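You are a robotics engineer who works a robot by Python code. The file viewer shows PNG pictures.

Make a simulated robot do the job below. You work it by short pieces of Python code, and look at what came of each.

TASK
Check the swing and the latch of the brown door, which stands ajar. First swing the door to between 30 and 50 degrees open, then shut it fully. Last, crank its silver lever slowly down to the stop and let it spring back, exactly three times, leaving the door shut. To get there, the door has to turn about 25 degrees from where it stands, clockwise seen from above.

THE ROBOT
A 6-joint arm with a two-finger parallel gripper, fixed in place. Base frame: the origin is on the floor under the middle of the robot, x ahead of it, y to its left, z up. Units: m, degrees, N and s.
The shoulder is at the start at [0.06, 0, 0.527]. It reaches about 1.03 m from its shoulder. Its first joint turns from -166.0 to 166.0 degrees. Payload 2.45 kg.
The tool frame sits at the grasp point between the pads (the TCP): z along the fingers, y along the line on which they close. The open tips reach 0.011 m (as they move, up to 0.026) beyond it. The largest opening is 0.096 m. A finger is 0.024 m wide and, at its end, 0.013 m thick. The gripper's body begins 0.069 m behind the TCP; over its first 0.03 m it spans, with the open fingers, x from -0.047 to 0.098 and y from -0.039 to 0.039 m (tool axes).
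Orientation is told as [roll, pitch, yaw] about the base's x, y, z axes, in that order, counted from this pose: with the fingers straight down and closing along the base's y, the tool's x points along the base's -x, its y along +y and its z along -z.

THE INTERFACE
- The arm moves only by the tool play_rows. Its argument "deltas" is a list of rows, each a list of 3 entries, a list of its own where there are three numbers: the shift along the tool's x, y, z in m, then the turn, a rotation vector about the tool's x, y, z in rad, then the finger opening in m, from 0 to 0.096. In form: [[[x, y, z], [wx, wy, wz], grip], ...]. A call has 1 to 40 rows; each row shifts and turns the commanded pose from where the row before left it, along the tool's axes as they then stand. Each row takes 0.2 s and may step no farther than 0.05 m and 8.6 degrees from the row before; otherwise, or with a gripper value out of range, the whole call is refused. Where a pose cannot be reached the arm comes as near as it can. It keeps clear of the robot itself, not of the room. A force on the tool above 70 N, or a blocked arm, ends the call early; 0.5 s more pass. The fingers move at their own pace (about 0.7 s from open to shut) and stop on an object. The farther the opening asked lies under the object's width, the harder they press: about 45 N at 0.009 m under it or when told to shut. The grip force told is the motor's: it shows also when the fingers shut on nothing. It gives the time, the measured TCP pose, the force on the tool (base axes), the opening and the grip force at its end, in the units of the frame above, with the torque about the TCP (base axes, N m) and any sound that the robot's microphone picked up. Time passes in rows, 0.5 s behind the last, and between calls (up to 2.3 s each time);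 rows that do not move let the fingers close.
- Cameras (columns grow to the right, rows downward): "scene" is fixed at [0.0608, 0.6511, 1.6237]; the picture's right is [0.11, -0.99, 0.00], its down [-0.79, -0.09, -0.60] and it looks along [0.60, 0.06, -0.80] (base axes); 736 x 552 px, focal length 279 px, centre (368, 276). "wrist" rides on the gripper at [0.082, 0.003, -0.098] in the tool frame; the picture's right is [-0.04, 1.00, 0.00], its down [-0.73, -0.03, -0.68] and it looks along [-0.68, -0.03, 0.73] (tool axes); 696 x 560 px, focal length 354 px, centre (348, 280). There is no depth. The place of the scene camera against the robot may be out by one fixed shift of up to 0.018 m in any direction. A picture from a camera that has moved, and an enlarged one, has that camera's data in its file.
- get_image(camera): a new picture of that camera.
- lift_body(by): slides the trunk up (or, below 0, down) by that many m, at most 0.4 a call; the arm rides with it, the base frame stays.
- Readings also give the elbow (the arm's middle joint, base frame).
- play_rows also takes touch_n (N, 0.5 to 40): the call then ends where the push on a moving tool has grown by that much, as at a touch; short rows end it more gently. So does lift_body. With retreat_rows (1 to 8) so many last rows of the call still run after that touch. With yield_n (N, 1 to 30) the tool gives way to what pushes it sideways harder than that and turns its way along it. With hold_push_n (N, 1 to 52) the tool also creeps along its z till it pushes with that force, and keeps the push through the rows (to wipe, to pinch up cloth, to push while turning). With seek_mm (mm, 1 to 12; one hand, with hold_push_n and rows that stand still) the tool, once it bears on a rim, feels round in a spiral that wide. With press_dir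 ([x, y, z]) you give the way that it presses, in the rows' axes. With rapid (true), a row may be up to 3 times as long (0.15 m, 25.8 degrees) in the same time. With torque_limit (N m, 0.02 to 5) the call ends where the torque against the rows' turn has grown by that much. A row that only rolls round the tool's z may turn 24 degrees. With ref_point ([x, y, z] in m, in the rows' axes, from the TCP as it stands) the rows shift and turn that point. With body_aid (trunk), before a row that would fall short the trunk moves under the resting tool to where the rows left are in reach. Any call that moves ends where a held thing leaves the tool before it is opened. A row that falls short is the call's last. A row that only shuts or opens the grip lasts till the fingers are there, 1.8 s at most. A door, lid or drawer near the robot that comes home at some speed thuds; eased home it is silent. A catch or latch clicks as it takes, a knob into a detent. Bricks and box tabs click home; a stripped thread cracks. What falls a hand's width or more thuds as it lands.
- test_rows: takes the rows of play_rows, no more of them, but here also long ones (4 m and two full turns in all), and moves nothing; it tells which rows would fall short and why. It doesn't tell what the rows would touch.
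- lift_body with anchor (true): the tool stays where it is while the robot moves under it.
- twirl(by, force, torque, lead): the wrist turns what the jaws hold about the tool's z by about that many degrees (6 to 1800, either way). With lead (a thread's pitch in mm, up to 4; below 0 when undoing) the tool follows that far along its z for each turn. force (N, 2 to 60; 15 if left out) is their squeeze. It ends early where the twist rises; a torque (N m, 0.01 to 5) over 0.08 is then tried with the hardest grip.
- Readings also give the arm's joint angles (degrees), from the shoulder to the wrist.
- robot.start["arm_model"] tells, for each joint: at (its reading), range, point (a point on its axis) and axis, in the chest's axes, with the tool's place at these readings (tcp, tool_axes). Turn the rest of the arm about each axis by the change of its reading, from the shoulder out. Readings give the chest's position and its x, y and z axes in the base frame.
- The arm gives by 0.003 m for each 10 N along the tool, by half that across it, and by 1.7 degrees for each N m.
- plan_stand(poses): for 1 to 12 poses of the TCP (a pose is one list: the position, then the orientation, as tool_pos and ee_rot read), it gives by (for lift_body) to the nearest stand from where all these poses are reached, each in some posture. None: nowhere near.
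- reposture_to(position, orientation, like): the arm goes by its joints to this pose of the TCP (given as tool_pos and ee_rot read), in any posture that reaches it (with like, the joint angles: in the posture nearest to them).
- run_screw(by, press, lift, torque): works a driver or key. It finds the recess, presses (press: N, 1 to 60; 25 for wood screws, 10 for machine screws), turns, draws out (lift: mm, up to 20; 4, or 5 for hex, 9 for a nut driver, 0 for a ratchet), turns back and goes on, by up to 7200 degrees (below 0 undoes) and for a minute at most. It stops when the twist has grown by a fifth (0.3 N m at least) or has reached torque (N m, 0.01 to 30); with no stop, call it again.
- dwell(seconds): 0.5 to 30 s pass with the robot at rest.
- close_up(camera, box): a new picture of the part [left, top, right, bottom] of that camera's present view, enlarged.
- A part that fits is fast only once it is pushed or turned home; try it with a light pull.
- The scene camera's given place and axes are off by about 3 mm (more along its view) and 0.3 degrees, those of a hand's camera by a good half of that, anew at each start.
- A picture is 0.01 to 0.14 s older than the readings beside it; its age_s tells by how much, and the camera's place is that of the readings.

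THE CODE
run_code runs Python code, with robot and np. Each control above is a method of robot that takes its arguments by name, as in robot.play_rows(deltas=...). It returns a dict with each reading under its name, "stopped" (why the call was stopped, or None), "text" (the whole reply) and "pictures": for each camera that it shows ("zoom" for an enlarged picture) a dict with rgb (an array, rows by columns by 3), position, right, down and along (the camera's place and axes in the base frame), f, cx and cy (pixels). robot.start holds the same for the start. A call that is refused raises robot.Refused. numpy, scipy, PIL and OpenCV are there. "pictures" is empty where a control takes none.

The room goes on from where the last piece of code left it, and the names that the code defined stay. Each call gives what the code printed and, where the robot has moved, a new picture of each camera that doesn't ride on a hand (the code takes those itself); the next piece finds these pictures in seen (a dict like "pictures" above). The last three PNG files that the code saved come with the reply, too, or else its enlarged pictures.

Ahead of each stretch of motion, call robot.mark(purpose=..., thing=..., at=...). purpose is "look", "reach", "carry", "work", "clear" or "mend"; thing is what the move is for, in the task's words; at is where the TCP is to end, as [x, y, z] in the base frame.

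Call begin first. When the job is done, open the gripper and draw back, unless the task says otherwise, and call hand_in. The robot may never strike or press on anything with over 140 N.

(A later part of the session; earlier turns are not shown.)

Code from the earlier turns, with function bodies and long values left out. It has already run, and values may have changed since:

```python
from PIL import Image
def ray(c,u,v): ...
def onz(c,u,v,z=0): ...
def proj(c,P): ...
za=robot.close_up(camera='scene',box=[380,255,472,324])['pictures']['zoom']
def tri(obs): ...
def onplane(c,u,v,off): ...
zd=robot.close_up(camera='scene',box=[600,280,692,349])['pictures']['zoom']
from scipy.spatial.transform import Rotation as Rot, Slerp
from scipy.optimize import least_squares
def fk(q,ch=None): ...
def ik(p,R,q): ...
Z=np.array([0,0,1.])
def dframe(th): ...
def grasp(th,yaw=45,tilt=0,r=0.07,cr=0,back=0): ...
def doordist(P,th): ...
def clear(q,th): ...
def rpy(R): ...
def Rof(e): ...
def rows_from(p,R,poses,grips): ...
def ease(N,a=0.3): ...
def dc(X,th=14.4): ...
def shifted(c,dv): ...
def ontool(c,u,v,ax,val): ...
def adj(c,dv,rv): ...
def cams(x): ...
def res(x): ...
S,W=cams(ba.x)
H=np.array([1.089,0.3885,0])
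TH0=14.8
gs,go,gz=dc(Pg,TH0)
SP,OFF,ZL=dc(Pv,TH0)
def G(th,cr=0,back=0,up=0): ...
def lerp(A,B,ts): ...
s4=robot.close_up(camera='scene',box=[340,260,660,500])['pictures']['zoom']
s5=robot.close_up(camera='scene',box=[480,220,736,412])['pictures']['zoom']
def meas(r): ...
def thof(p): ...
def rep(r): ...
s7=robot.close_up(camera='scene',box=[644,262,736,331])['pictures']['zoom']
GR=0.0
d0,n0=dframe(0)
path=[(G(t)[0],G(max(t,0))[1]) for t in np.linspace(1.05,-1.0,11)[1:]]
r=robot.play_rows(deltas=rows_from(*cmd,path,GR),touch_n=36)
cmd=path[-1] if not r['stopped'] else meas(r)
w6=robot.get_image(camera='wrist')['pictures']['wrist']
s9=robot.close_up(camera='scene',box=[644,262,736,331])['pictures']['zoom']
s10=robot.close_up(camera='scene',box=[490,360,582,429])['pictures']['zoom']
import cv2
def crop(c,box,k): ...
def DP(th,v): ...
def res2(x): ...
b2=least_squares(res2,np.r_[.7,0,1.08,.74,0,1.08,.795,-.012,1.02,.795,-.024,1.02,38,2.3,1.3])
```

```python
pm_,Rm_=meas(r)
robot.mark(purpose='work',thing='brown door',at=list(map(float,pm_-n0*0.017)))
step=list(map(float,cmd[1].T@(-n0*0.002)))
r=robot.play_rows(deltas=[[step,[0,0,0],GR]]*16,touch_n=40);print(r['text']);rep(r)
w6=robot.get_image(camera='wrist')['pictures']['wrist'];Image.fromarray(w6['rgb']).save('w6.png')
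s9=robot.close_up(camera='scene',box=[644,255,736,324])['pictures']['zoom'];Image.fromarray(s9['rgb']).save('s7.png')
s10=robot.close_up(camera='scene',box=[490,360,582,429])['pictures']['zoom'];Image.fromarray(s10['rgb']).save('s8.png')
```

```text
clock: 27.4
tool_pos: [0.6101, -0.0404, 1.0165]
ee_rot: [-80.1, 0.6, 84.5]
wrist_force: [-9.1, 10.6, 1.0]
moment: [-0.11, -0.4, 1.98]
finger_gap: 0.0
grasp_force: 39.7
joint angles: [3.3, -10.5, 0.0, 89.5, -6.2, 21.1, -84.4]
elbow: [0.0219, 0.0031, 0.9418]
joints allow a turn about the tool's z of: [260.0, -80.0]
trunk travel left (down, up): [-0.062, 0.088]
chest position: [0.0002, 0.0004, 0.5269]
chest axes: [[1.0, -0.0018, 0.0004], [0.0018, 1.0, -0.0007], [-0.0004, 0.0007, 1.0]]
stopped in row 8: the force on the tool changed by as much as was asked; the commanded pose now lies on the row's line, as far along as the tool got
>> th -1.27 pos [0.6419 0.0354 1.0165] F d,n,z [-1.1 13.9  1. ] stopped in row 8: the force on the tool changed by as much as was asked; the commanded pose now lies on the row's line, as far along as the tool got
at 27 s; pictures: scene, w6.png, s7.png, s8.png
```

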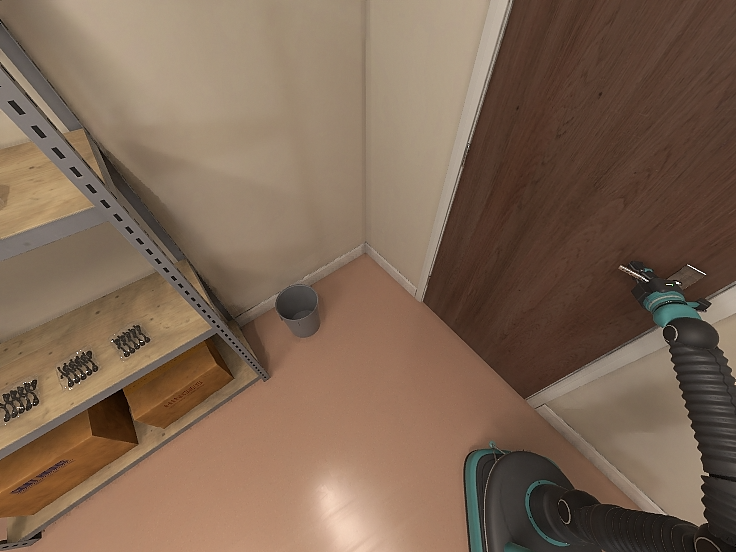

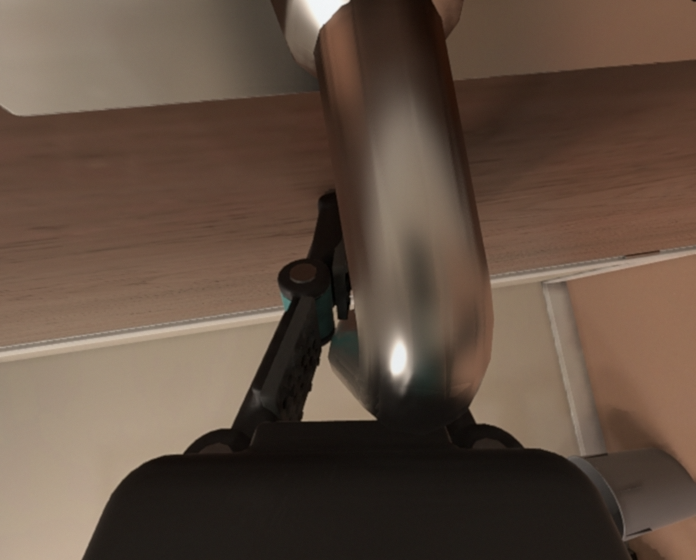

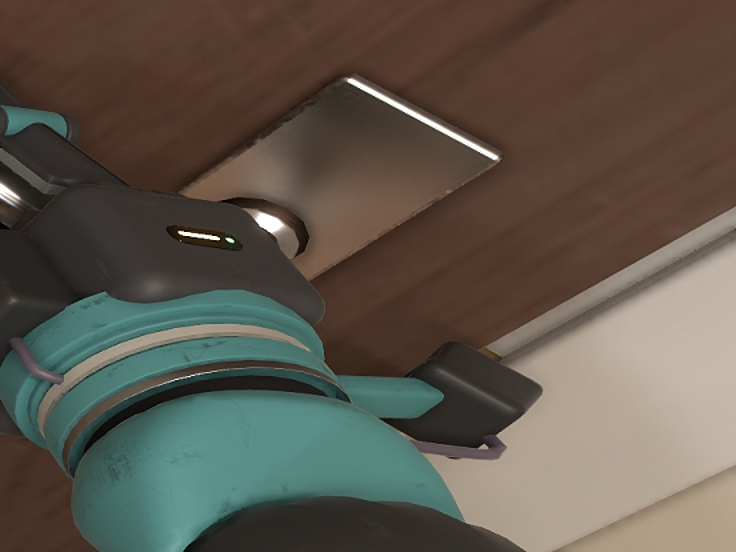

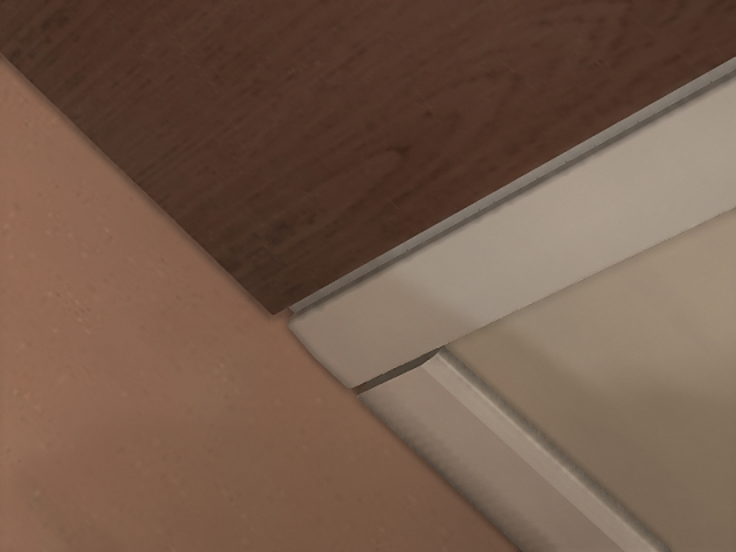

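```python
THB=1.39
pm_,Rm_=meas(r)
cur=(pm_-n0*0.0015,G(0)[1])
robot.mark(purpose='mend',thing='silver lever',at=list(map(float,G(THB)[0])))
path=lerp(cur,G(THB),ease(5))
r=robot.play_rows(deltas=[[[0,0,0],[0,0,0],0.036]]+rows_from(*cur,path,0.036)+[[[0,0,0],[0,0,0],0.036]]);print(r['text']);rep(r)
print(G(THB)[0],rpy(G(THB)[1]))
w6=robot.get_image(camera='wrist')['pictures']['wrist'];Image.fromarray(w6['rgb']).save('w6.png')
s9=robot.close_up(camera='scene',box=[596,235,736,340])['pictures']['zoom'];Image.fromarray(s9['rgb']).save('s7.png')
```

```text
clock: 30.0
tool_pos: [0.5939, -0.0154, 1.0205]
ee_rot: [-79.2, 0.6, 84.2]
wrist_force: [-0.2, 0.3, 0.1]
moment: [-0.01, 0.01, 0.04]
finger_gap: 0.0359
grasp_force: 0.0
joint angles: [-1.3, -12.3, 0.0, 89.9, -17.4, 24.2, -73.2]
elbow: [0.0107, -0.0007, 0.9388]
joints allow a turn about the tool's z of: [240.0, -100.0]
trunk travel left (down, up): [-0.062, 0.088]
chest position: [0.0002, 0.0002, 0.5269]
chest axes: [[1.0, -0.0002, 0.0], [0.0002, 1.0, -0.0001], [0.0, 0.0001, 1.0]]
>> th 1.34 pos [0.6357 0.0645 1.0205] F d,n,z [-0.1  0.4  0.1] None
[ 0.5929 -0.0156  1.0193] [-79.0698   0.6472  83.1467]
at 30 s; pictures: scene, w6.png, s7.png
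```

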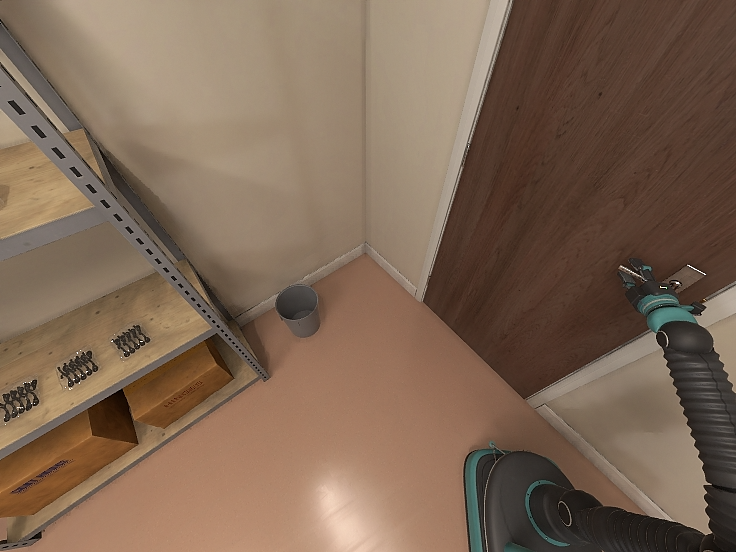

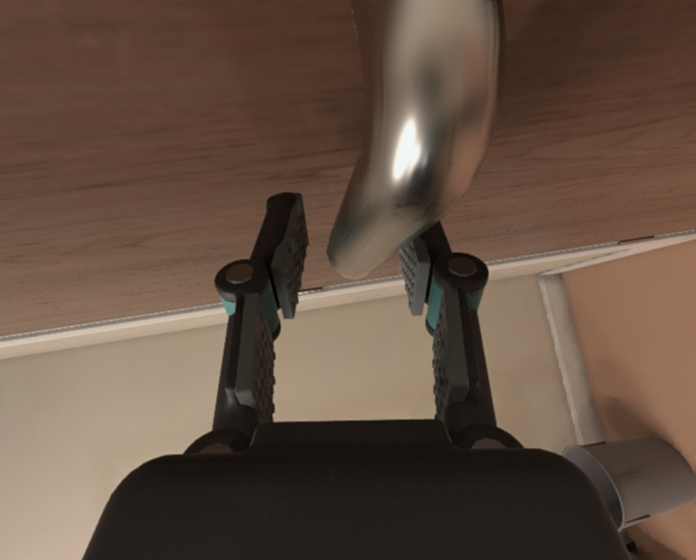

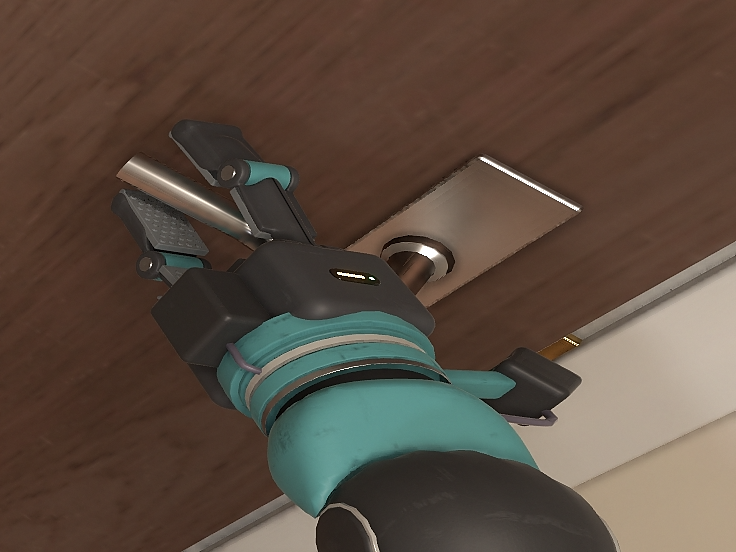

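```python
cmd=meas(r);GR=0.007
def GP(th,cr,pre):
    p,R=G(th,cr=cr);return p-n0*pre,R
robot.mark(purpose='work',thing='brown door',at=list(map(float,G(0,cr=20)[0])))
path=[G(THB),G(THB)]+[GP(THB,12*t,0.0035*t) for t in ease(6)]
rows=rows_from(*cmd,path,GR);rows[1]=[[0,0,0],[0,0,0],GR]
r=robot.play_rows(deltas=rows);print(r['text']);rep(r);cmd=path[-1];print(dc(cmd[0],0));CR=12
def look():
    w=robot.get_image(camera='wrist')['pictures']['wrist'];Image.fromarray(w['rgb']).save('w6.png')
    a=robot.close_up(camera='scene',box=[596,235,736,340])['pictures']['zoom'];Image.fromarray(a['rgb']).save('s7.png')
    b=robot.close_up(camera='scene',box=[490,360,582,429])['pictures']['zoom'];Image.fromarray(b['rgb']).save('s8.png')
    return w,a,b
_=look()
```

```text
clock: 31.9
tool_pos: [0.5934, -0.0195, 1.0033]
ee_rot: [-71.3, 9.7, 84.0]
wrist_force: [-0.7, 3.3, 0.6]
moment: [0.15, -0.06, 0.0]
finger_gap: 0.0154
grasp_force: 39.5
joint angles: [-2.5, -10.6, 0.0, 86.8, -20.1, 34.2, -79.6]
elbow: [0.0209, -0.0012, 0.9442]
joints allow a turn about the tool's z of: [250.0, -90.0]
trunk travel left (down, up): [-0.062, 0.088]
chest position: [0.0002, 0.0003, 0.5269]
chest axes: [[1.0, 0.0004, 0.0], [-0.0004, 1.0, -0.0003], [0.0, 0.0003, 1.0]]
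>> th 1.11 pos [0.6389 0.0619 1.0033] F d,n,z [-1.8  2.8  0.6] None
[0.6389 0.0616 1.0017]
at 32 s; pictures: scene, w6.png, s7.png, s8.png
```

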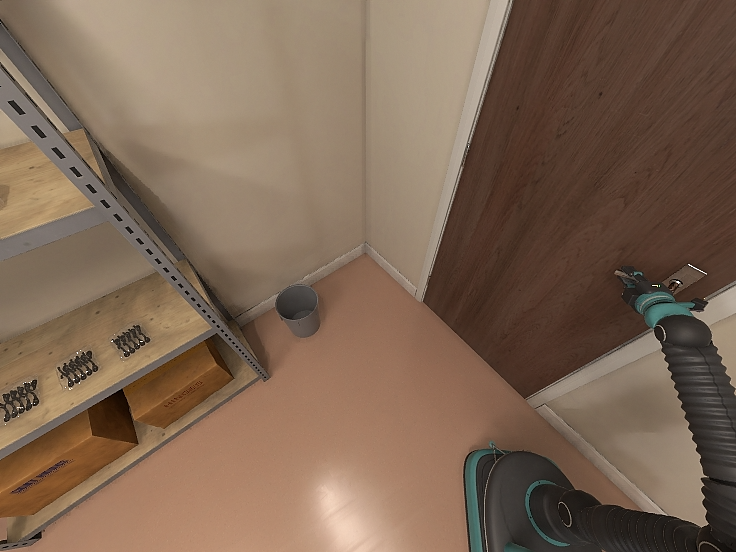

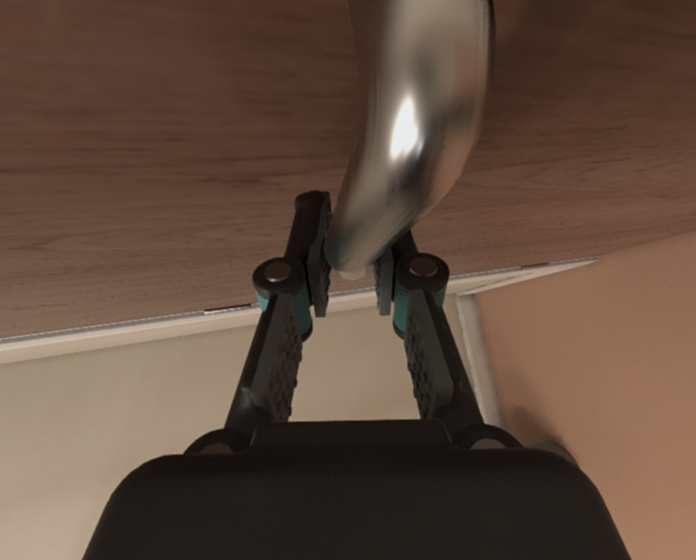

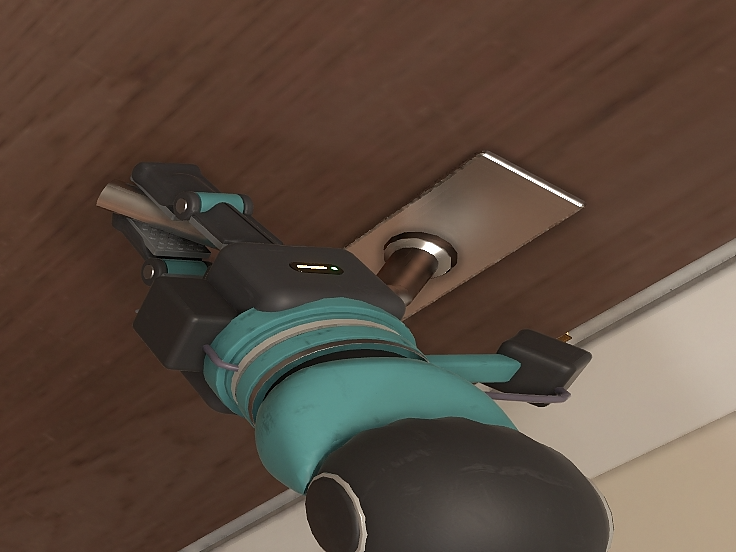

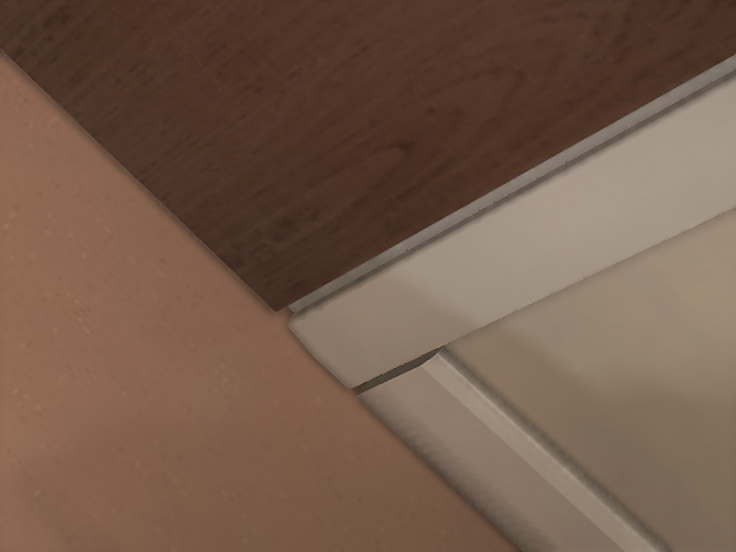

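```python
ths=np.linspace(1.08,-0.6,11)[1:]
path=[(G(t,cr=min(14,12+0.7*(i+1)))[0],G(max(t,0),cr=min(14,12+0.7*(i+1)))[1]) for i,t in enumerate(ths)]
r=robot.play_rows(deltas=rows_from(*cmd,path,GR),touch_n=11);print(r['text']);rep(r)
_=look()
```

```text
clock: 33.3
tool_pos: [0.5929, -0.02, 1.0002]
ee_rot: [-70.0, 11.1, 85.1]
wrist_force: [0.1, 5.1, -0.4]
moment: [0.07, 0.07, -0.04]
finger_gap: 0.0154
grasp_force: 39.7
joint angles: [-2.1, -10.3, 0.0, 86.3, -18.1, 35.3, -83.1]
elbow: [0.0264, -0.0025, 0.9435]
joints allow a turn about the tool's z of: [250.0, -90.0]
trunk travel left (down, up): [-0.062, 0.088]
chest position: [0.0003, 0.0003, 0.5269]
chest axes: [[1.0, -0.0004, 0.0], [0.0004, 1.0, -0.0004], [0.0, 0.0004, 1.0]]
stopped in row 4: the force on the tool changed by as much as was asked; the commanded pose now lies on the row's line, as far along as the tool got
>> th 1.1 pos [0.6396 0.0619 1.0002] F d,n,z [-3.7  3.5 -0.4] stopped in row 4: the force on the tool changed by as much as was asked; the commanded pose now lies on the row's line, as far along as the tool got
at 33 s; pictures: scene, w6.png, s7.png, s8.png
```

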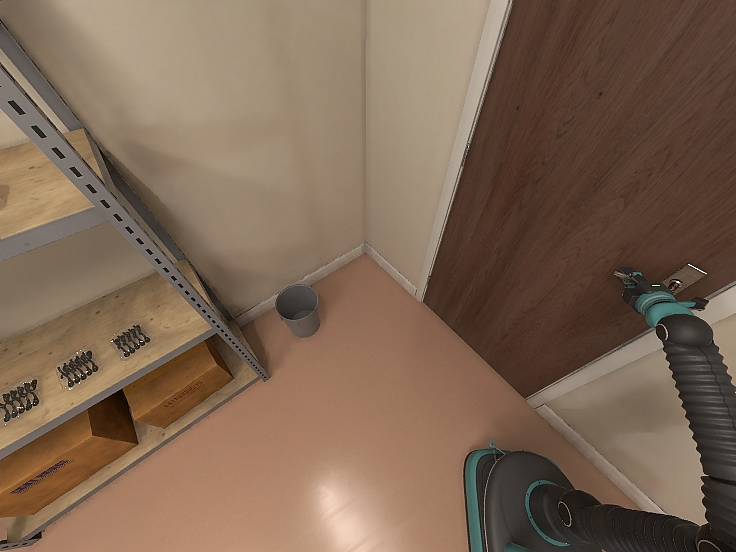

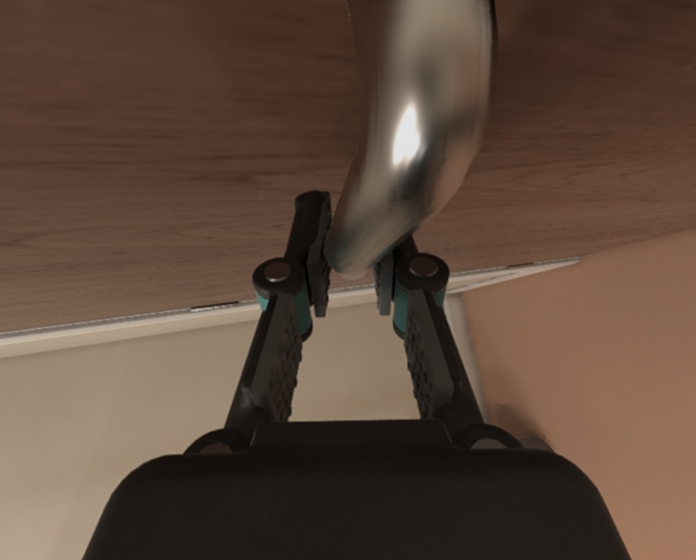

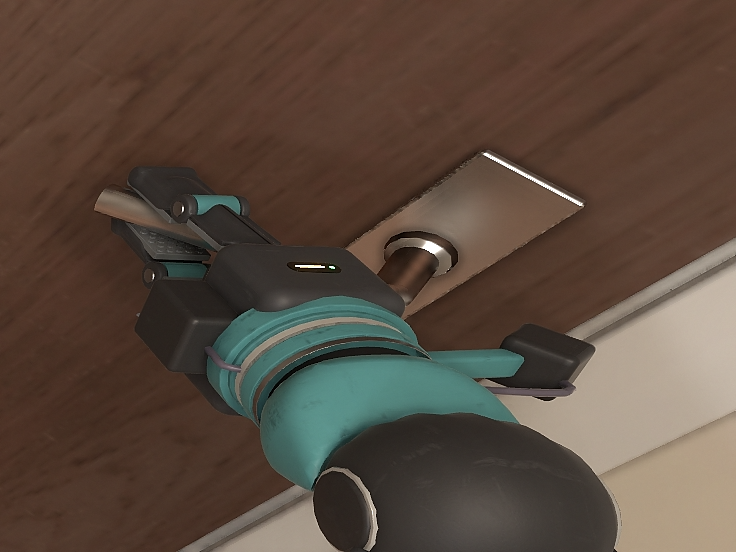

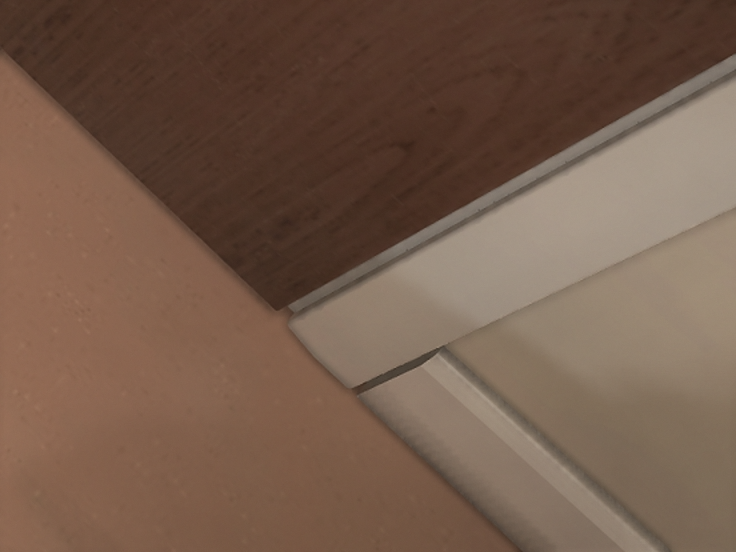

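```python
cmd=(G(1.04,14)[0],G(0.5,14)[1]);print(cmd[0],rpy(cmd[1]))
def crof(p):
    s_,_,z_=dc(np.array(p),0);return np.degrees(np.arctan2(ZL-z_,SP-s_)-np.arctan2(ZL-gz,SP-gs))
CR=14;thc=1.04
for nxt in (19,22,24,26,28,30):
    thm=thof(np.array(r['tool_pos']));tht=thm-0.022*(nxt-CR)-0.28
    N=4 if nxt==19 else 2
    path=[(G(thc+(tht-thc)*t,CR+(nxt-CR)*t)[0],G(0.5,CR+(nxt-CR)*t)[1]) for t in np.arange(1,N+1)/N]
    r=robot.play_rows(deltas=rows_from(*cmd,path,GR));cmd=path[-1];CR=nxt;thc=tht
    print(CR,round(thc,2),round(crof(r['tool_pos']),1),r['moment'],[l for l in r['text'].split('\n') if 'sound' in l or 'click' in l]);rep(r)
    F=np.array(r['wrist_force'])
    if r['stopped'] or F@n0<4 or F[2]>15: break
_=look()
```

```text
[ 0.5931 -0.0208  0.9988] [-70.0314  11.3921  84.9907]
19 0.71 17.2 [0.18, -0.02, 0.23] []
>> th 0.94 pos [0.6411 0.0602 0.9938] F d,n,z [-4.7 11.5 -0.5] None
22 0.6 20.0 [0.08, -0.03, 0.2] []
>> th 0.82 pos [0.6429 0.0588 0.99  ] F d,n,z [-6.2 12.1 -0.9] None
24 0.5 21.8 [0.12, -0.03, 0.11] []
>> th 0.66 pos [0.6434 0.0571 0.9873] F d,n,z [-6.5 11.6 -0.7] None
26 0.34 24.5 [0.21, -0.09, 0.15] []
>> th 0.65 pos [0.6464 0.057  0.9842] F d,n,z [-7.7 16.9 -0.5] None
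28 0.33 27.8 [-0.16, -0.07, 0.17] ['heard: click']
>> th 0.1 pos [0.6484 0.0508 0.9796] F d,n,z [-6.9 -1.2  1.2] None
at 37 s; pictures: scene, w6.png, s7.png, s8.png
```

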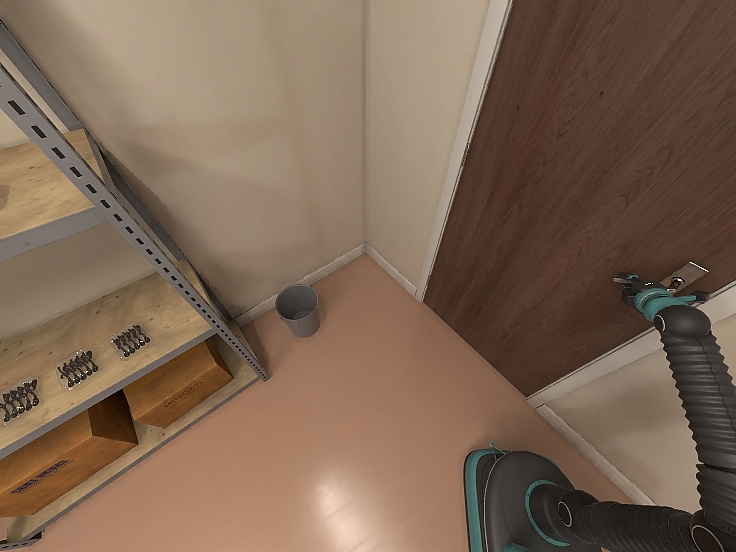

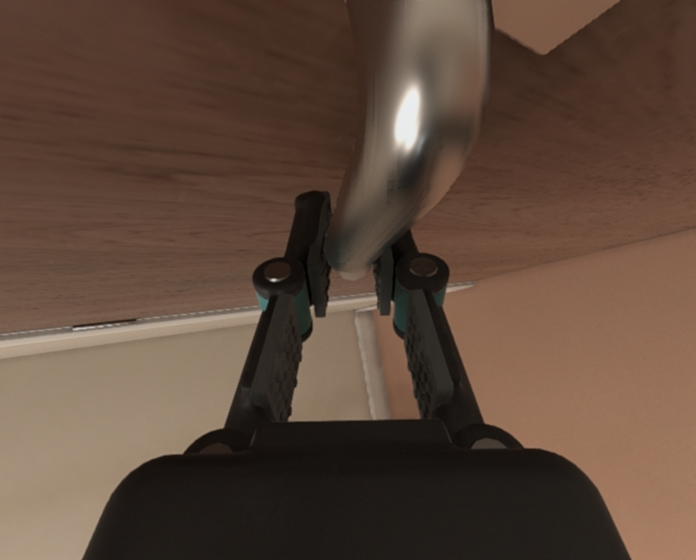

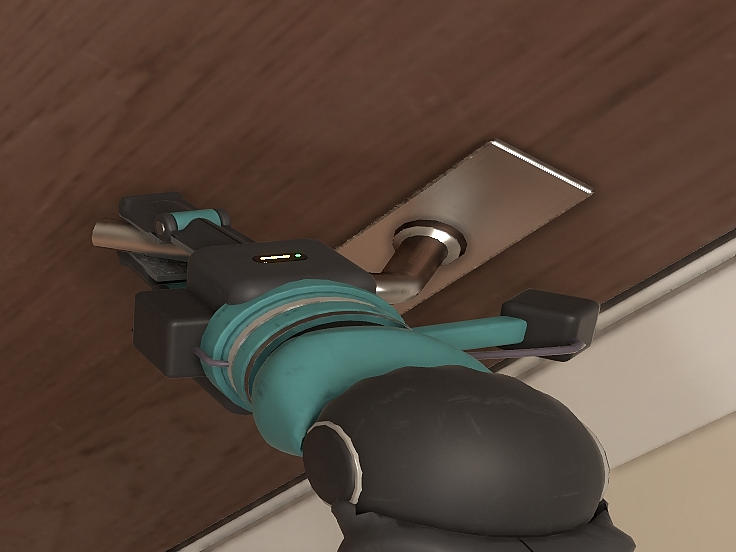

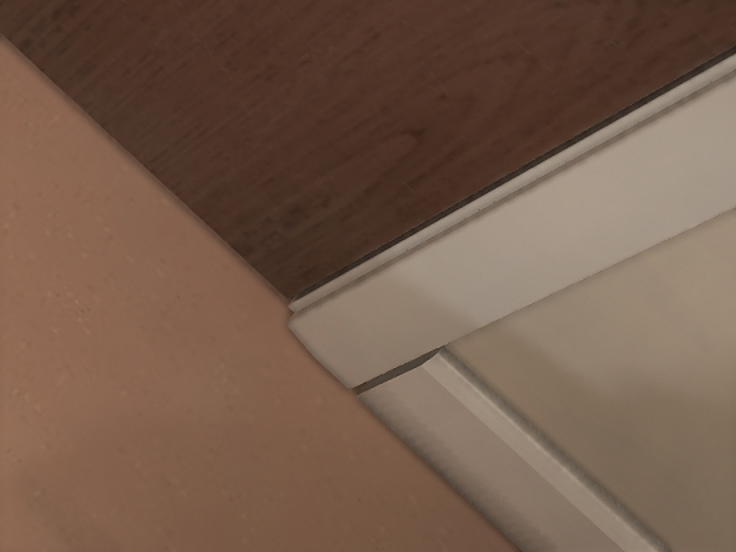

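```python
robot.mark(purpose='work',thing='brown door',at=list(map(float,G(0)[0])))
path=[(G(0.1,28)[0],G(0.3,28)[1]),(G(-0.08,27.5)[0],G(0,27.5)[1])]+[(G(-0.1,27.5*(1-t))[0],G(0,27.5*(1-t))[1]) for t in ease(8)]
r=robot.play_rows(deltas=rows_from(*cmd,path,GR));cmd=path[-1];print(r['text']);rep(r);print(dc(cmd[0],0),rpy(cmd[1]))
wk,sa,sb=look()
```

```text
clock: 39.7
tool_pos: [0.6029, -0.027, 1.0201]
ee_rot: [-78.8, 0.6, 84.5]
wrist_force: [-4.3, 5.5, -1.2]
moment: [0.09, -0.16, 0.14]
finger_gap: 0.0154
grasp_force: 40.1
joint angles: [1.3, -10.9, 0.0, 88.6, -10.5, 23.9, -80.2]
elbow: [0.0202, 0.0007, 0.9434]
joints allow a turn about the tool's z of: [250.0, -90.0]
trunk travel left (down, up): [-0.062, 0.088]
chest position: [0.0001, 0.0004, 0.5269]
chest axes: [[1.0, 0.0, 0.0002], [0.0, 1.0, -0.0005], [-0.0002, 0.0005, 1.0]]
heard: thud
>> th 0.03 pos [0.6375 0.0499 1.0201] F d,n,z [-0.8  6.9 -1.2] None
[0.638  0.0485 1.0193] [-79.0698   0.6472  84.5367]
at 40 s; pictures: scene, w6.png, s7.png, s8.png
```

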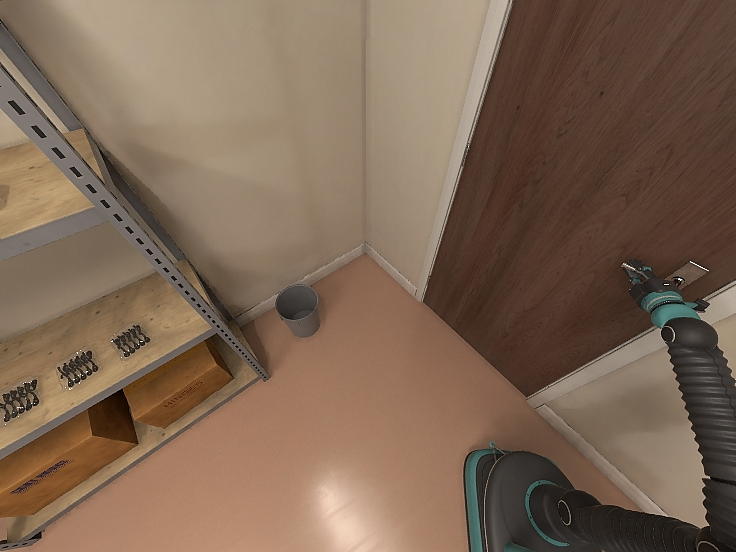

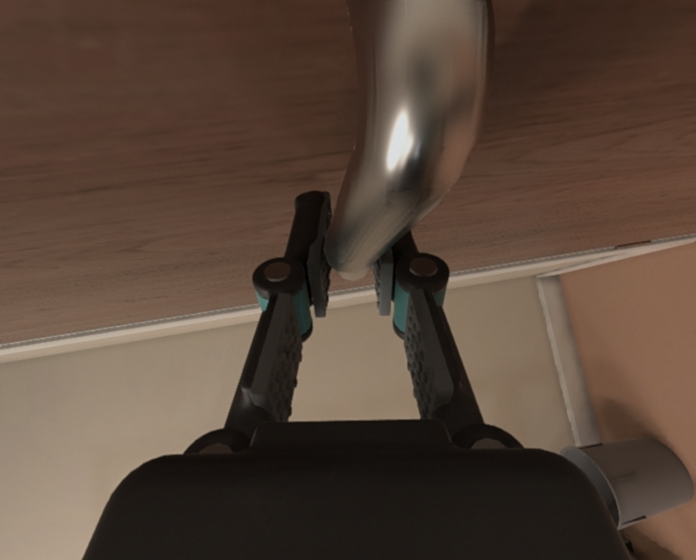

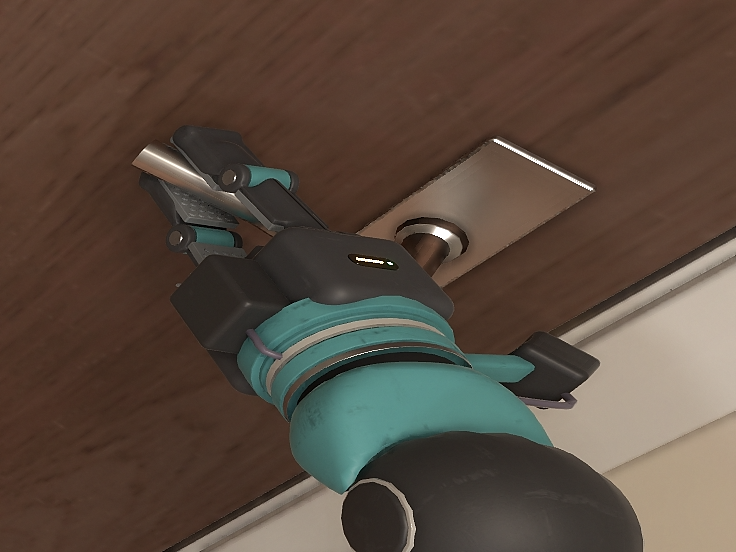

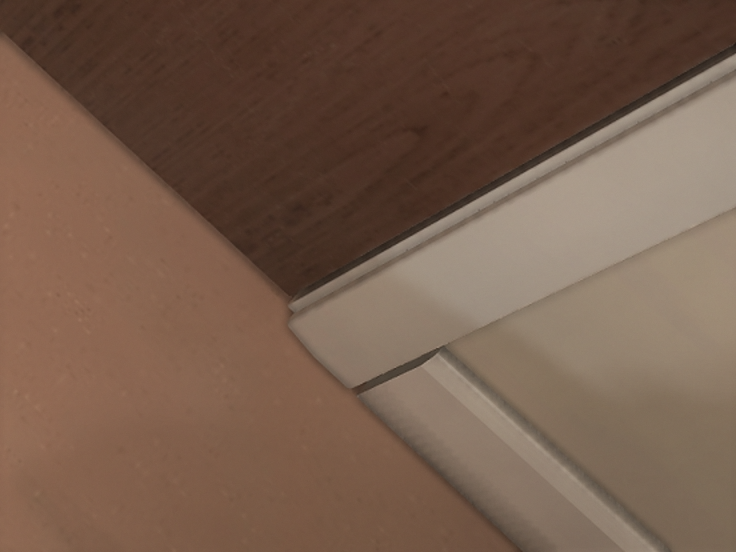

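```python
def GS(cr,th=-0.02): return (G(th,cr)[0],G(0,cr)[1])
def tang(r):
    c=np.radians(crof(r['tool_pos']));F=np.array(r.get('mean force',r['wrist_force']))
    return round(float(F@(Z*np.cos(c)-d0*np.sin(c))),1)
robot.mark(purpose='work',thing='brown door',at=list(map(float,G(0.2)[0])))
path=[GS(0,t) for t in(0.1,0.3,0.5)]
r=robot.play_rows(deltas=rows_from(*cmd,path,GR));cmd=path[-1];rep(r)
held=np.array(r['wrist_force'])@n0<-6
print('held',held)
if held:
    robot.mark(purpose='work',thing='silver lever',at=list(map(float,G(0,42)[0])))
    crs=[0,0,1.2]+list(np.arange(3.4,34.1,2.35))+list(np.arange(35.5,62,1.3))
    path=[GS(c,t) for c,t in zip(crs,[0.25]+[-0.02]*60)];print(len(path))
    r=robot.play_rows(deltas=rows_from(*cmd,path,GR),touch_n=12);print(r['text']);rep(r)
    print('lever',crof(r['tool_pos']),'Ft',tang(r),np.round(crs,1))
wk,sa,sb=look()
```

```text
>> th 0.07 pos [0.6375 0.0504 1.021 ] F d,n,z [ 0.6 -8.1  1.7] None
held True
38
clock: 46.0
tool_pos: [0.5908, -0.0414, 0.9649]
ee_rot: [-50.4, 30.5, 93.0]
wrist_force: [1.6, 4.7, -0.6]
moment: [0.02, -0.23, -0.02]
finger_gap: 0.0154
grasp_force: 40.4
joint angles: [-3.4, -5.8, 0.0, 79.8, -24.1, 54.1, -99.4]
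elbow: [0.0605, -0.0014, 0.9447]
joints allow a turn about the tool's z of: [270.0, -70.0]
trunk travel left (down, up): [-0.062, 0.088]
chest position: [0.0002, 0.0003, 0.5268]
chest axes: [[1.0, -0.0008, -0.0002], [0.0008, 1.0, -0.0004], [0.0002, 0.0004, 1.0]]
stopped in row 25: the force on the tool changed by as much as was asked; the commanded pose now lies on the row's line, as far along as the tool got
>> th -0.11 pos [0.6563 0.0483 0.9649] F d,n,z [-4.5  2.2 -0.6] stopped in row 25: the force on the tool changed by as much as was asked; the commanded pose now lies on the row's line, as far along as the tool got
lever 38.82438094494707 Ft 2.3 [ 0.   0.   1.2  3.4  5.8  8.1 10.5 12.8 15.2 17.5 19.8 22.2 24.6 26.9 29.2 31.6 34.  35.5 36.8 38.1 39.4 40.7 42.  43.3 44.6 45.9 47.2 48.5 49.8 51.1 52.4
 53.7 55.  56.3 57.6 58.9 60.2 61.5]
at 46 s; pictures: scene, w6.png, s7.png, s8.png
```

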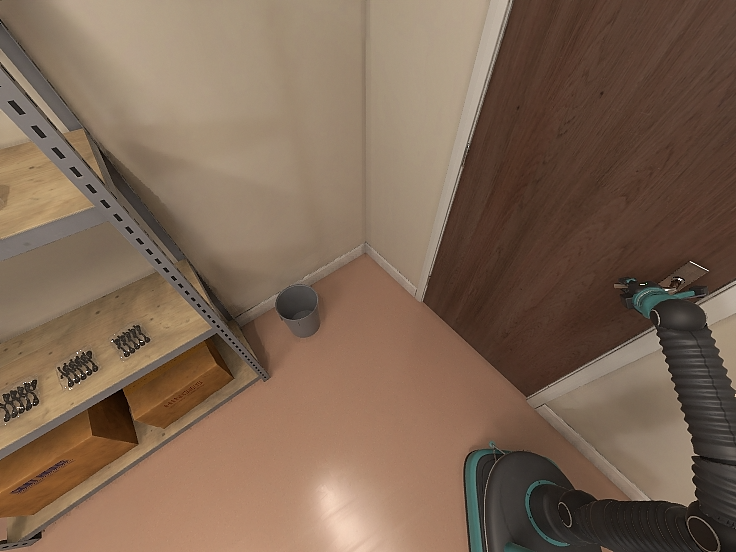

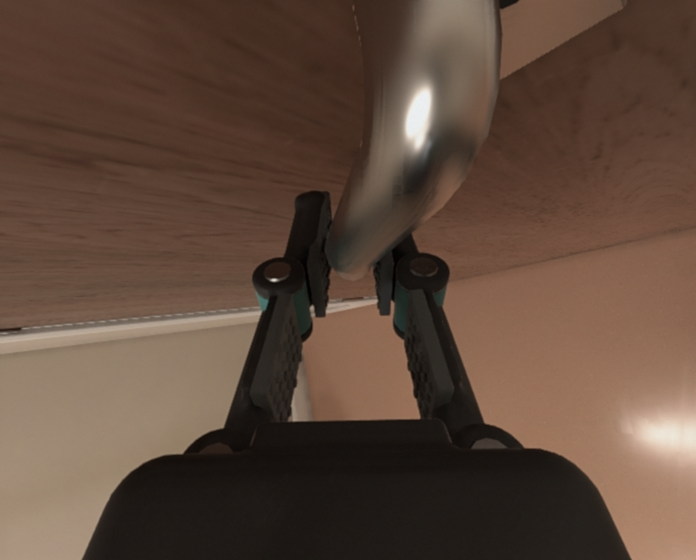

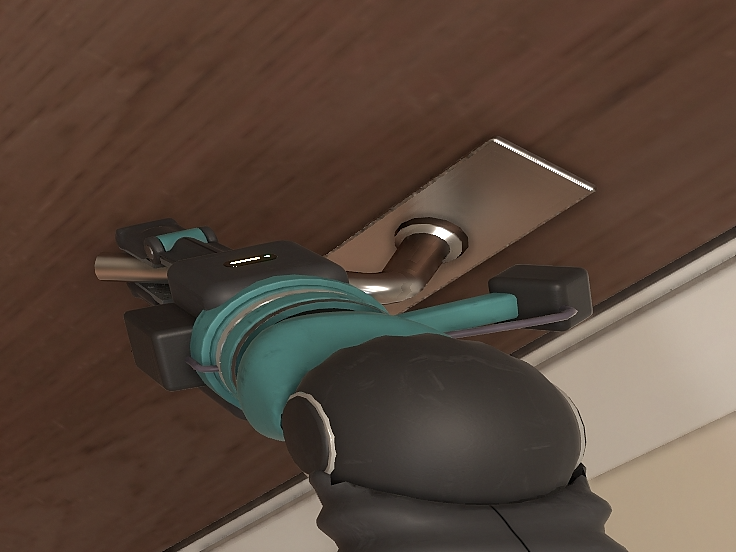

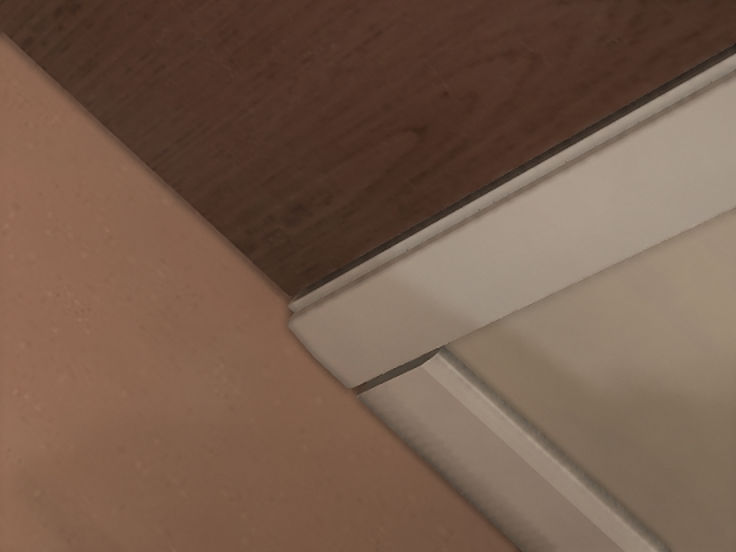

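```python
def crR(R): return np.degrees(Rot.from_matrix(R@G(0)[1].T).as_rotvec())@n0
print('orientation crank',crR(meas(r)[1]))
c0=crof(r['tool_pos']);cR=crR(meas(r)[1])
cmd=(GS(c0)[0],GS(cR)[1])
path=[(GS(c0+k)[0],GS(cR+(42-cR)*k/3.3)[1]) for k in(1.1,2.2,3.3)]
r=robot.play_rows(deltas=rows_from(*cmd,path,GR));cmd=path[-1];print(r['text']);rep(r)
print('lever',crof(r['tool_pos']),crR(meas(r)[1]),'Ft',tang(r))
sa0=sa
wk,sa,sb=look()
```

```text
orientation crank 40.38772161513041
clock: 46.9
tool_pos: [0.5905, -0.0412, 0.9647]
ee_rot: [-50.2, 30.8, 93.1]
wrist_force: [11.8, 9.2, 11.3]
moment: [0.5, -0.53, -0.1]
finger_gap: 0.0154
grasp_force: 41.0
joint angles: [-3.3, -5.9, 0.0, 80.1, -24.2, 54.0, -99.6]
elbow: [0.0591, 0.0012, 0.9454]
joints allow a turn about the tool's z of: [270.0, -70.0]
trunk travel left (down, up): [-0.062, 0.088]
chest position: [0.0004, 0.0005, 0.527]
chest axes: [[1.0, 0.0009, -0.0003], [-0.0009, 1.0, -0.0007], [0.0003, 0.0007, 1.0]]
>> th -0.08 pos [0.6563 0.0486 0.9647] F d,n,z [-14.8  -1.8  11.3] None
lever 38.92369437498424 40.71653181429642 Ft 18.1
at 47 s; pictures: scene, w6.png, s7.png, s8.png
```

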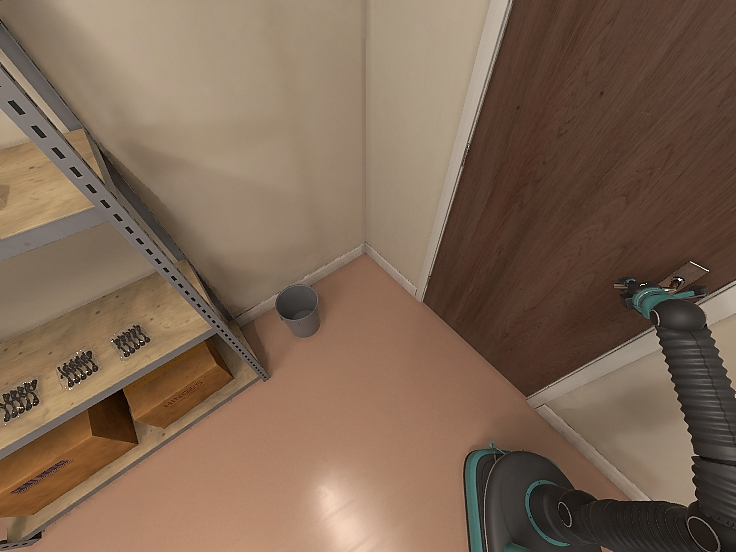

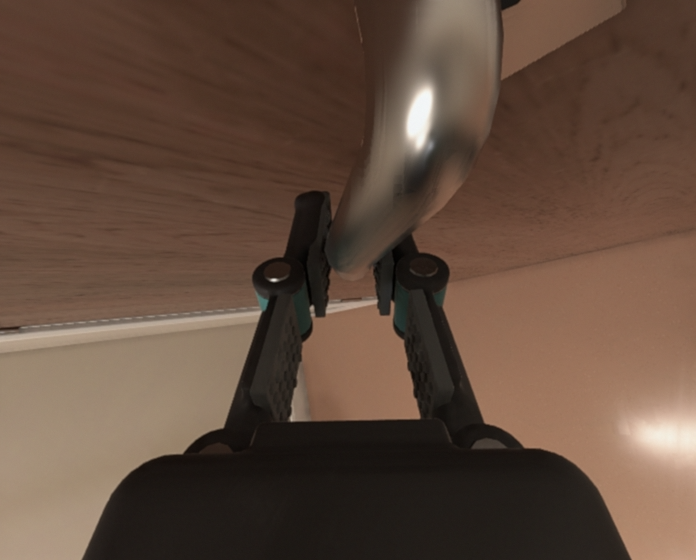

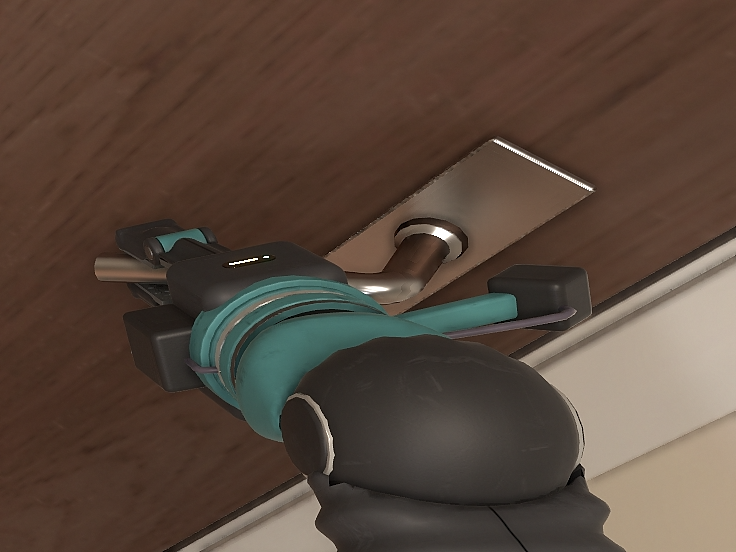

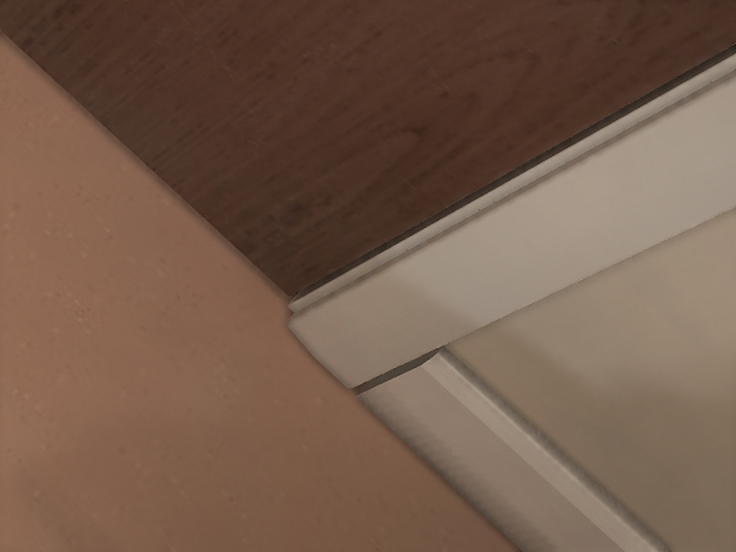

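```python
OP=0.044
def release_path(ctop):
    ps_=[GS(ctop-0.7,-0.2),GS(ctop-0.7,-0.2)]
    fr=np.cumsum([5,8.2,8.2,8.2,7.8,4.2]);fr/=fr[-1]
    ps_+=[GS((ctop-0.7)*(1-t),th) for t,th in zip(fr,(-0.28,-0.34,-0.36,-0.3,-0.15,0.0))]
    return ps_,[GR]+[OP]*7
path,gr=release_path(42)
rows=rows_from(*cmd,path,gr);rows[1]=[[0,0,0],[0,0,0],OP]
robot.mark(purpose='work',thing='silver lever',at=list(map(float,path[-1][0])))
r=robot.play_rows(deltas=rows);cmd=path[-1];print(r['text']);rep(r);print(dc(cmd[0],0),rpy(cmd[1]))
wk,sa,sb=look()
```

```text
clock: 49.3
tool_pos: [0.6039, -0.0274, 1.0194]
ee_rot: [-78.5, 0.7, 84.4]
wrist_force: [-0.5, -0.2, 0.3]
moment: [-0.01, -0.02, 0.03]
finger_gap: 0.0437
grasp_force: 0.0
joint angles: [1.1, -10.8, 0.0, 88.6, -11.1, 24.1, -79.6]
elbow: [0.0202, 0.001, 0.9389]
joints allow a turn about the tool's z of: [250.0, -90.0]
trunk travel left (down, up): [-0.062, 0.088]
chest position: [0.0002, 0.0002, 0.5269]
chest axes: [[1.0, 0.0001, 0.0], [-0.0001, 1.0, -0.0001], [0.0, 0.0001, 1.0]]
heard: thud
>> th -0.06 pos [0.6371 0.0489 1.0194] F d,n,z [0.5 0.2 0.3] None
[0.6379 0.0496 1.0193] [-79.0698   0.6472  84.5367]
at 49 s; pictures: scene, w6.png, s7.png, s8.png
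```

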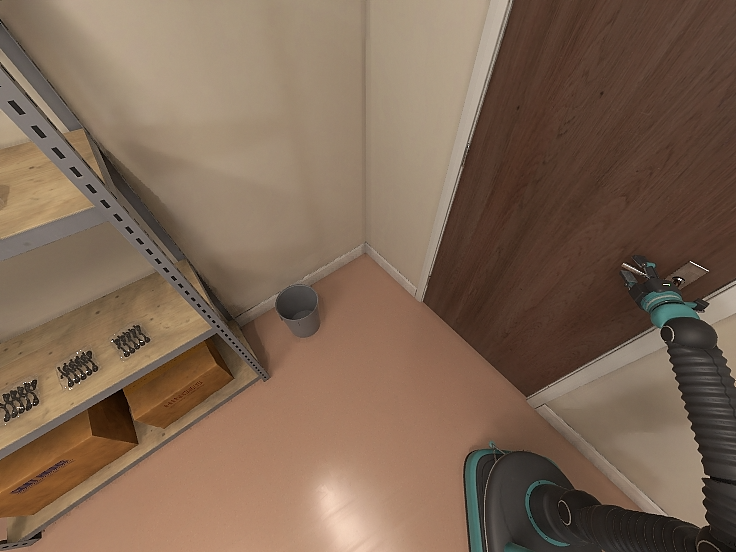

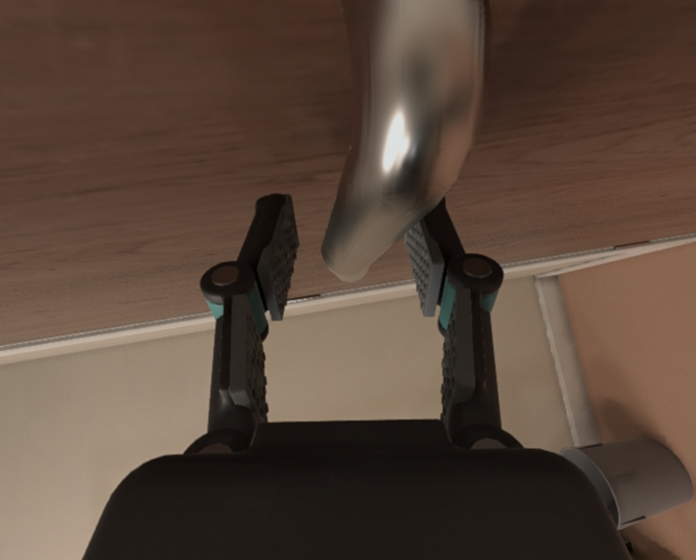

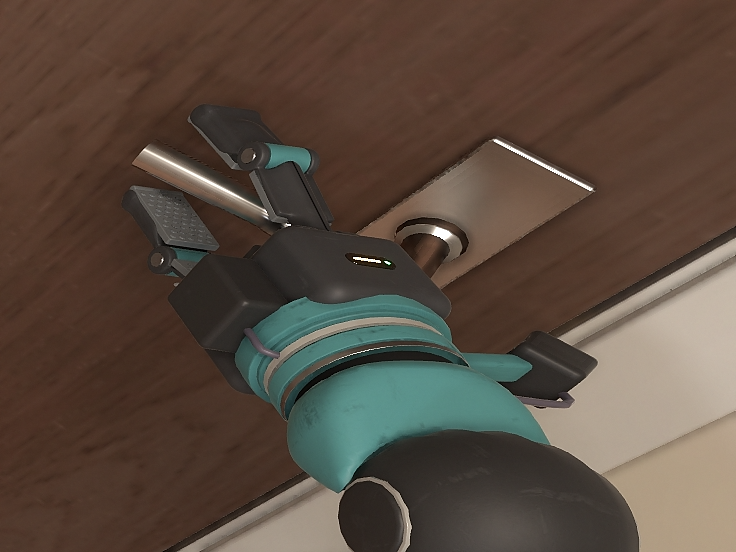

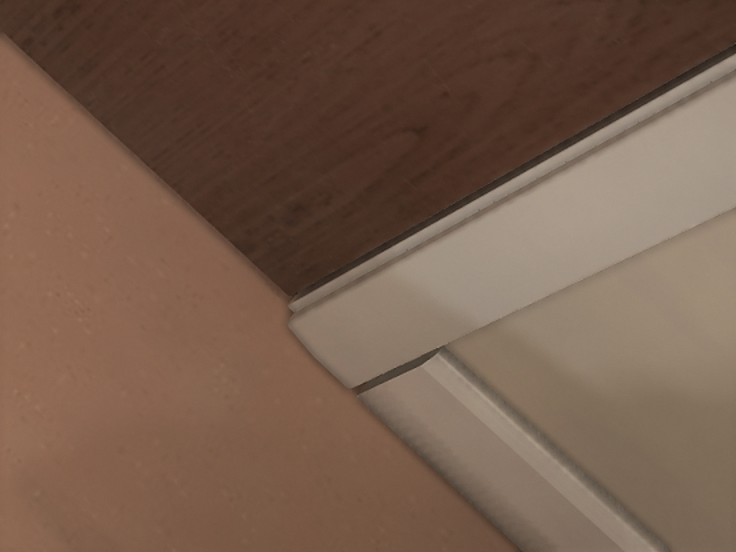

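```python
def crank_down():
    global cmd
    path=[GS(42*t,-0.12*min(1,t*4)) for t in ease(19,0.2)]
    robot.mark(purpose='work',thing='silver lever',at=list(map(float,path[-1][0])))
    r=robot.play_rows(deltas=[[[0,0,0],[0,0,0],GR]]+rows_from(*cmd,path,GR));cmd=path[-1]
    rep(r);print('t',r['clock'],'lever',round(crof(r['tool_pos']),1),round(crR(meas(r)[1]),1),'Ft',tang(r),'gap',r['finger_gap'],[l for l in r['text'].split('\n') if 'heard' in l])
    a=robot.close_up(camera='scene',box=[596,235,736,340])['pictures']['zoom']
    return r,a
def spring_back():
    global cmd
    path,gr=release_path(42);rows=rows_from(*cmd,path,gr);rows[1]=[[0,0,0],[0,0,0],OP]
    robot.mark(purpose='work',thing='silver lever',at=list(map(float,path[-1][0])))
    r=robot.play_rows(deltas=rows);cmd=path[-1];rep(r);print('t',r['clock'],r['finger_gap'],[l for l in r['text'].split('\n') if 'heard' in l])
    return r
r,down2=crank_down()
if not r['stopped'] and tang(r)>8 and crof(r['tool_pos'])>37.5:
    r=spring_back()
wk,sa,sb=look();Image.fromarray(down2['rgb']).save('down.png')
```

```text
>> th -0.11 pos [0.6576 0.0484 0.9652] F d,n,z [-13.   -0.3   5.9] None
t 54.0 lever 39.2 40.8 Ft 12.8 gap 0.0156 []
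>> th -0.03 pos [0.6386 0.0493 1.0197] F d,n,z [ 0.3 -0.1  0.2] None
t 56.3 0.0438 ['heard: thud']
at 56 s; pictures: scene, s7.png, s8.png, down.png
```

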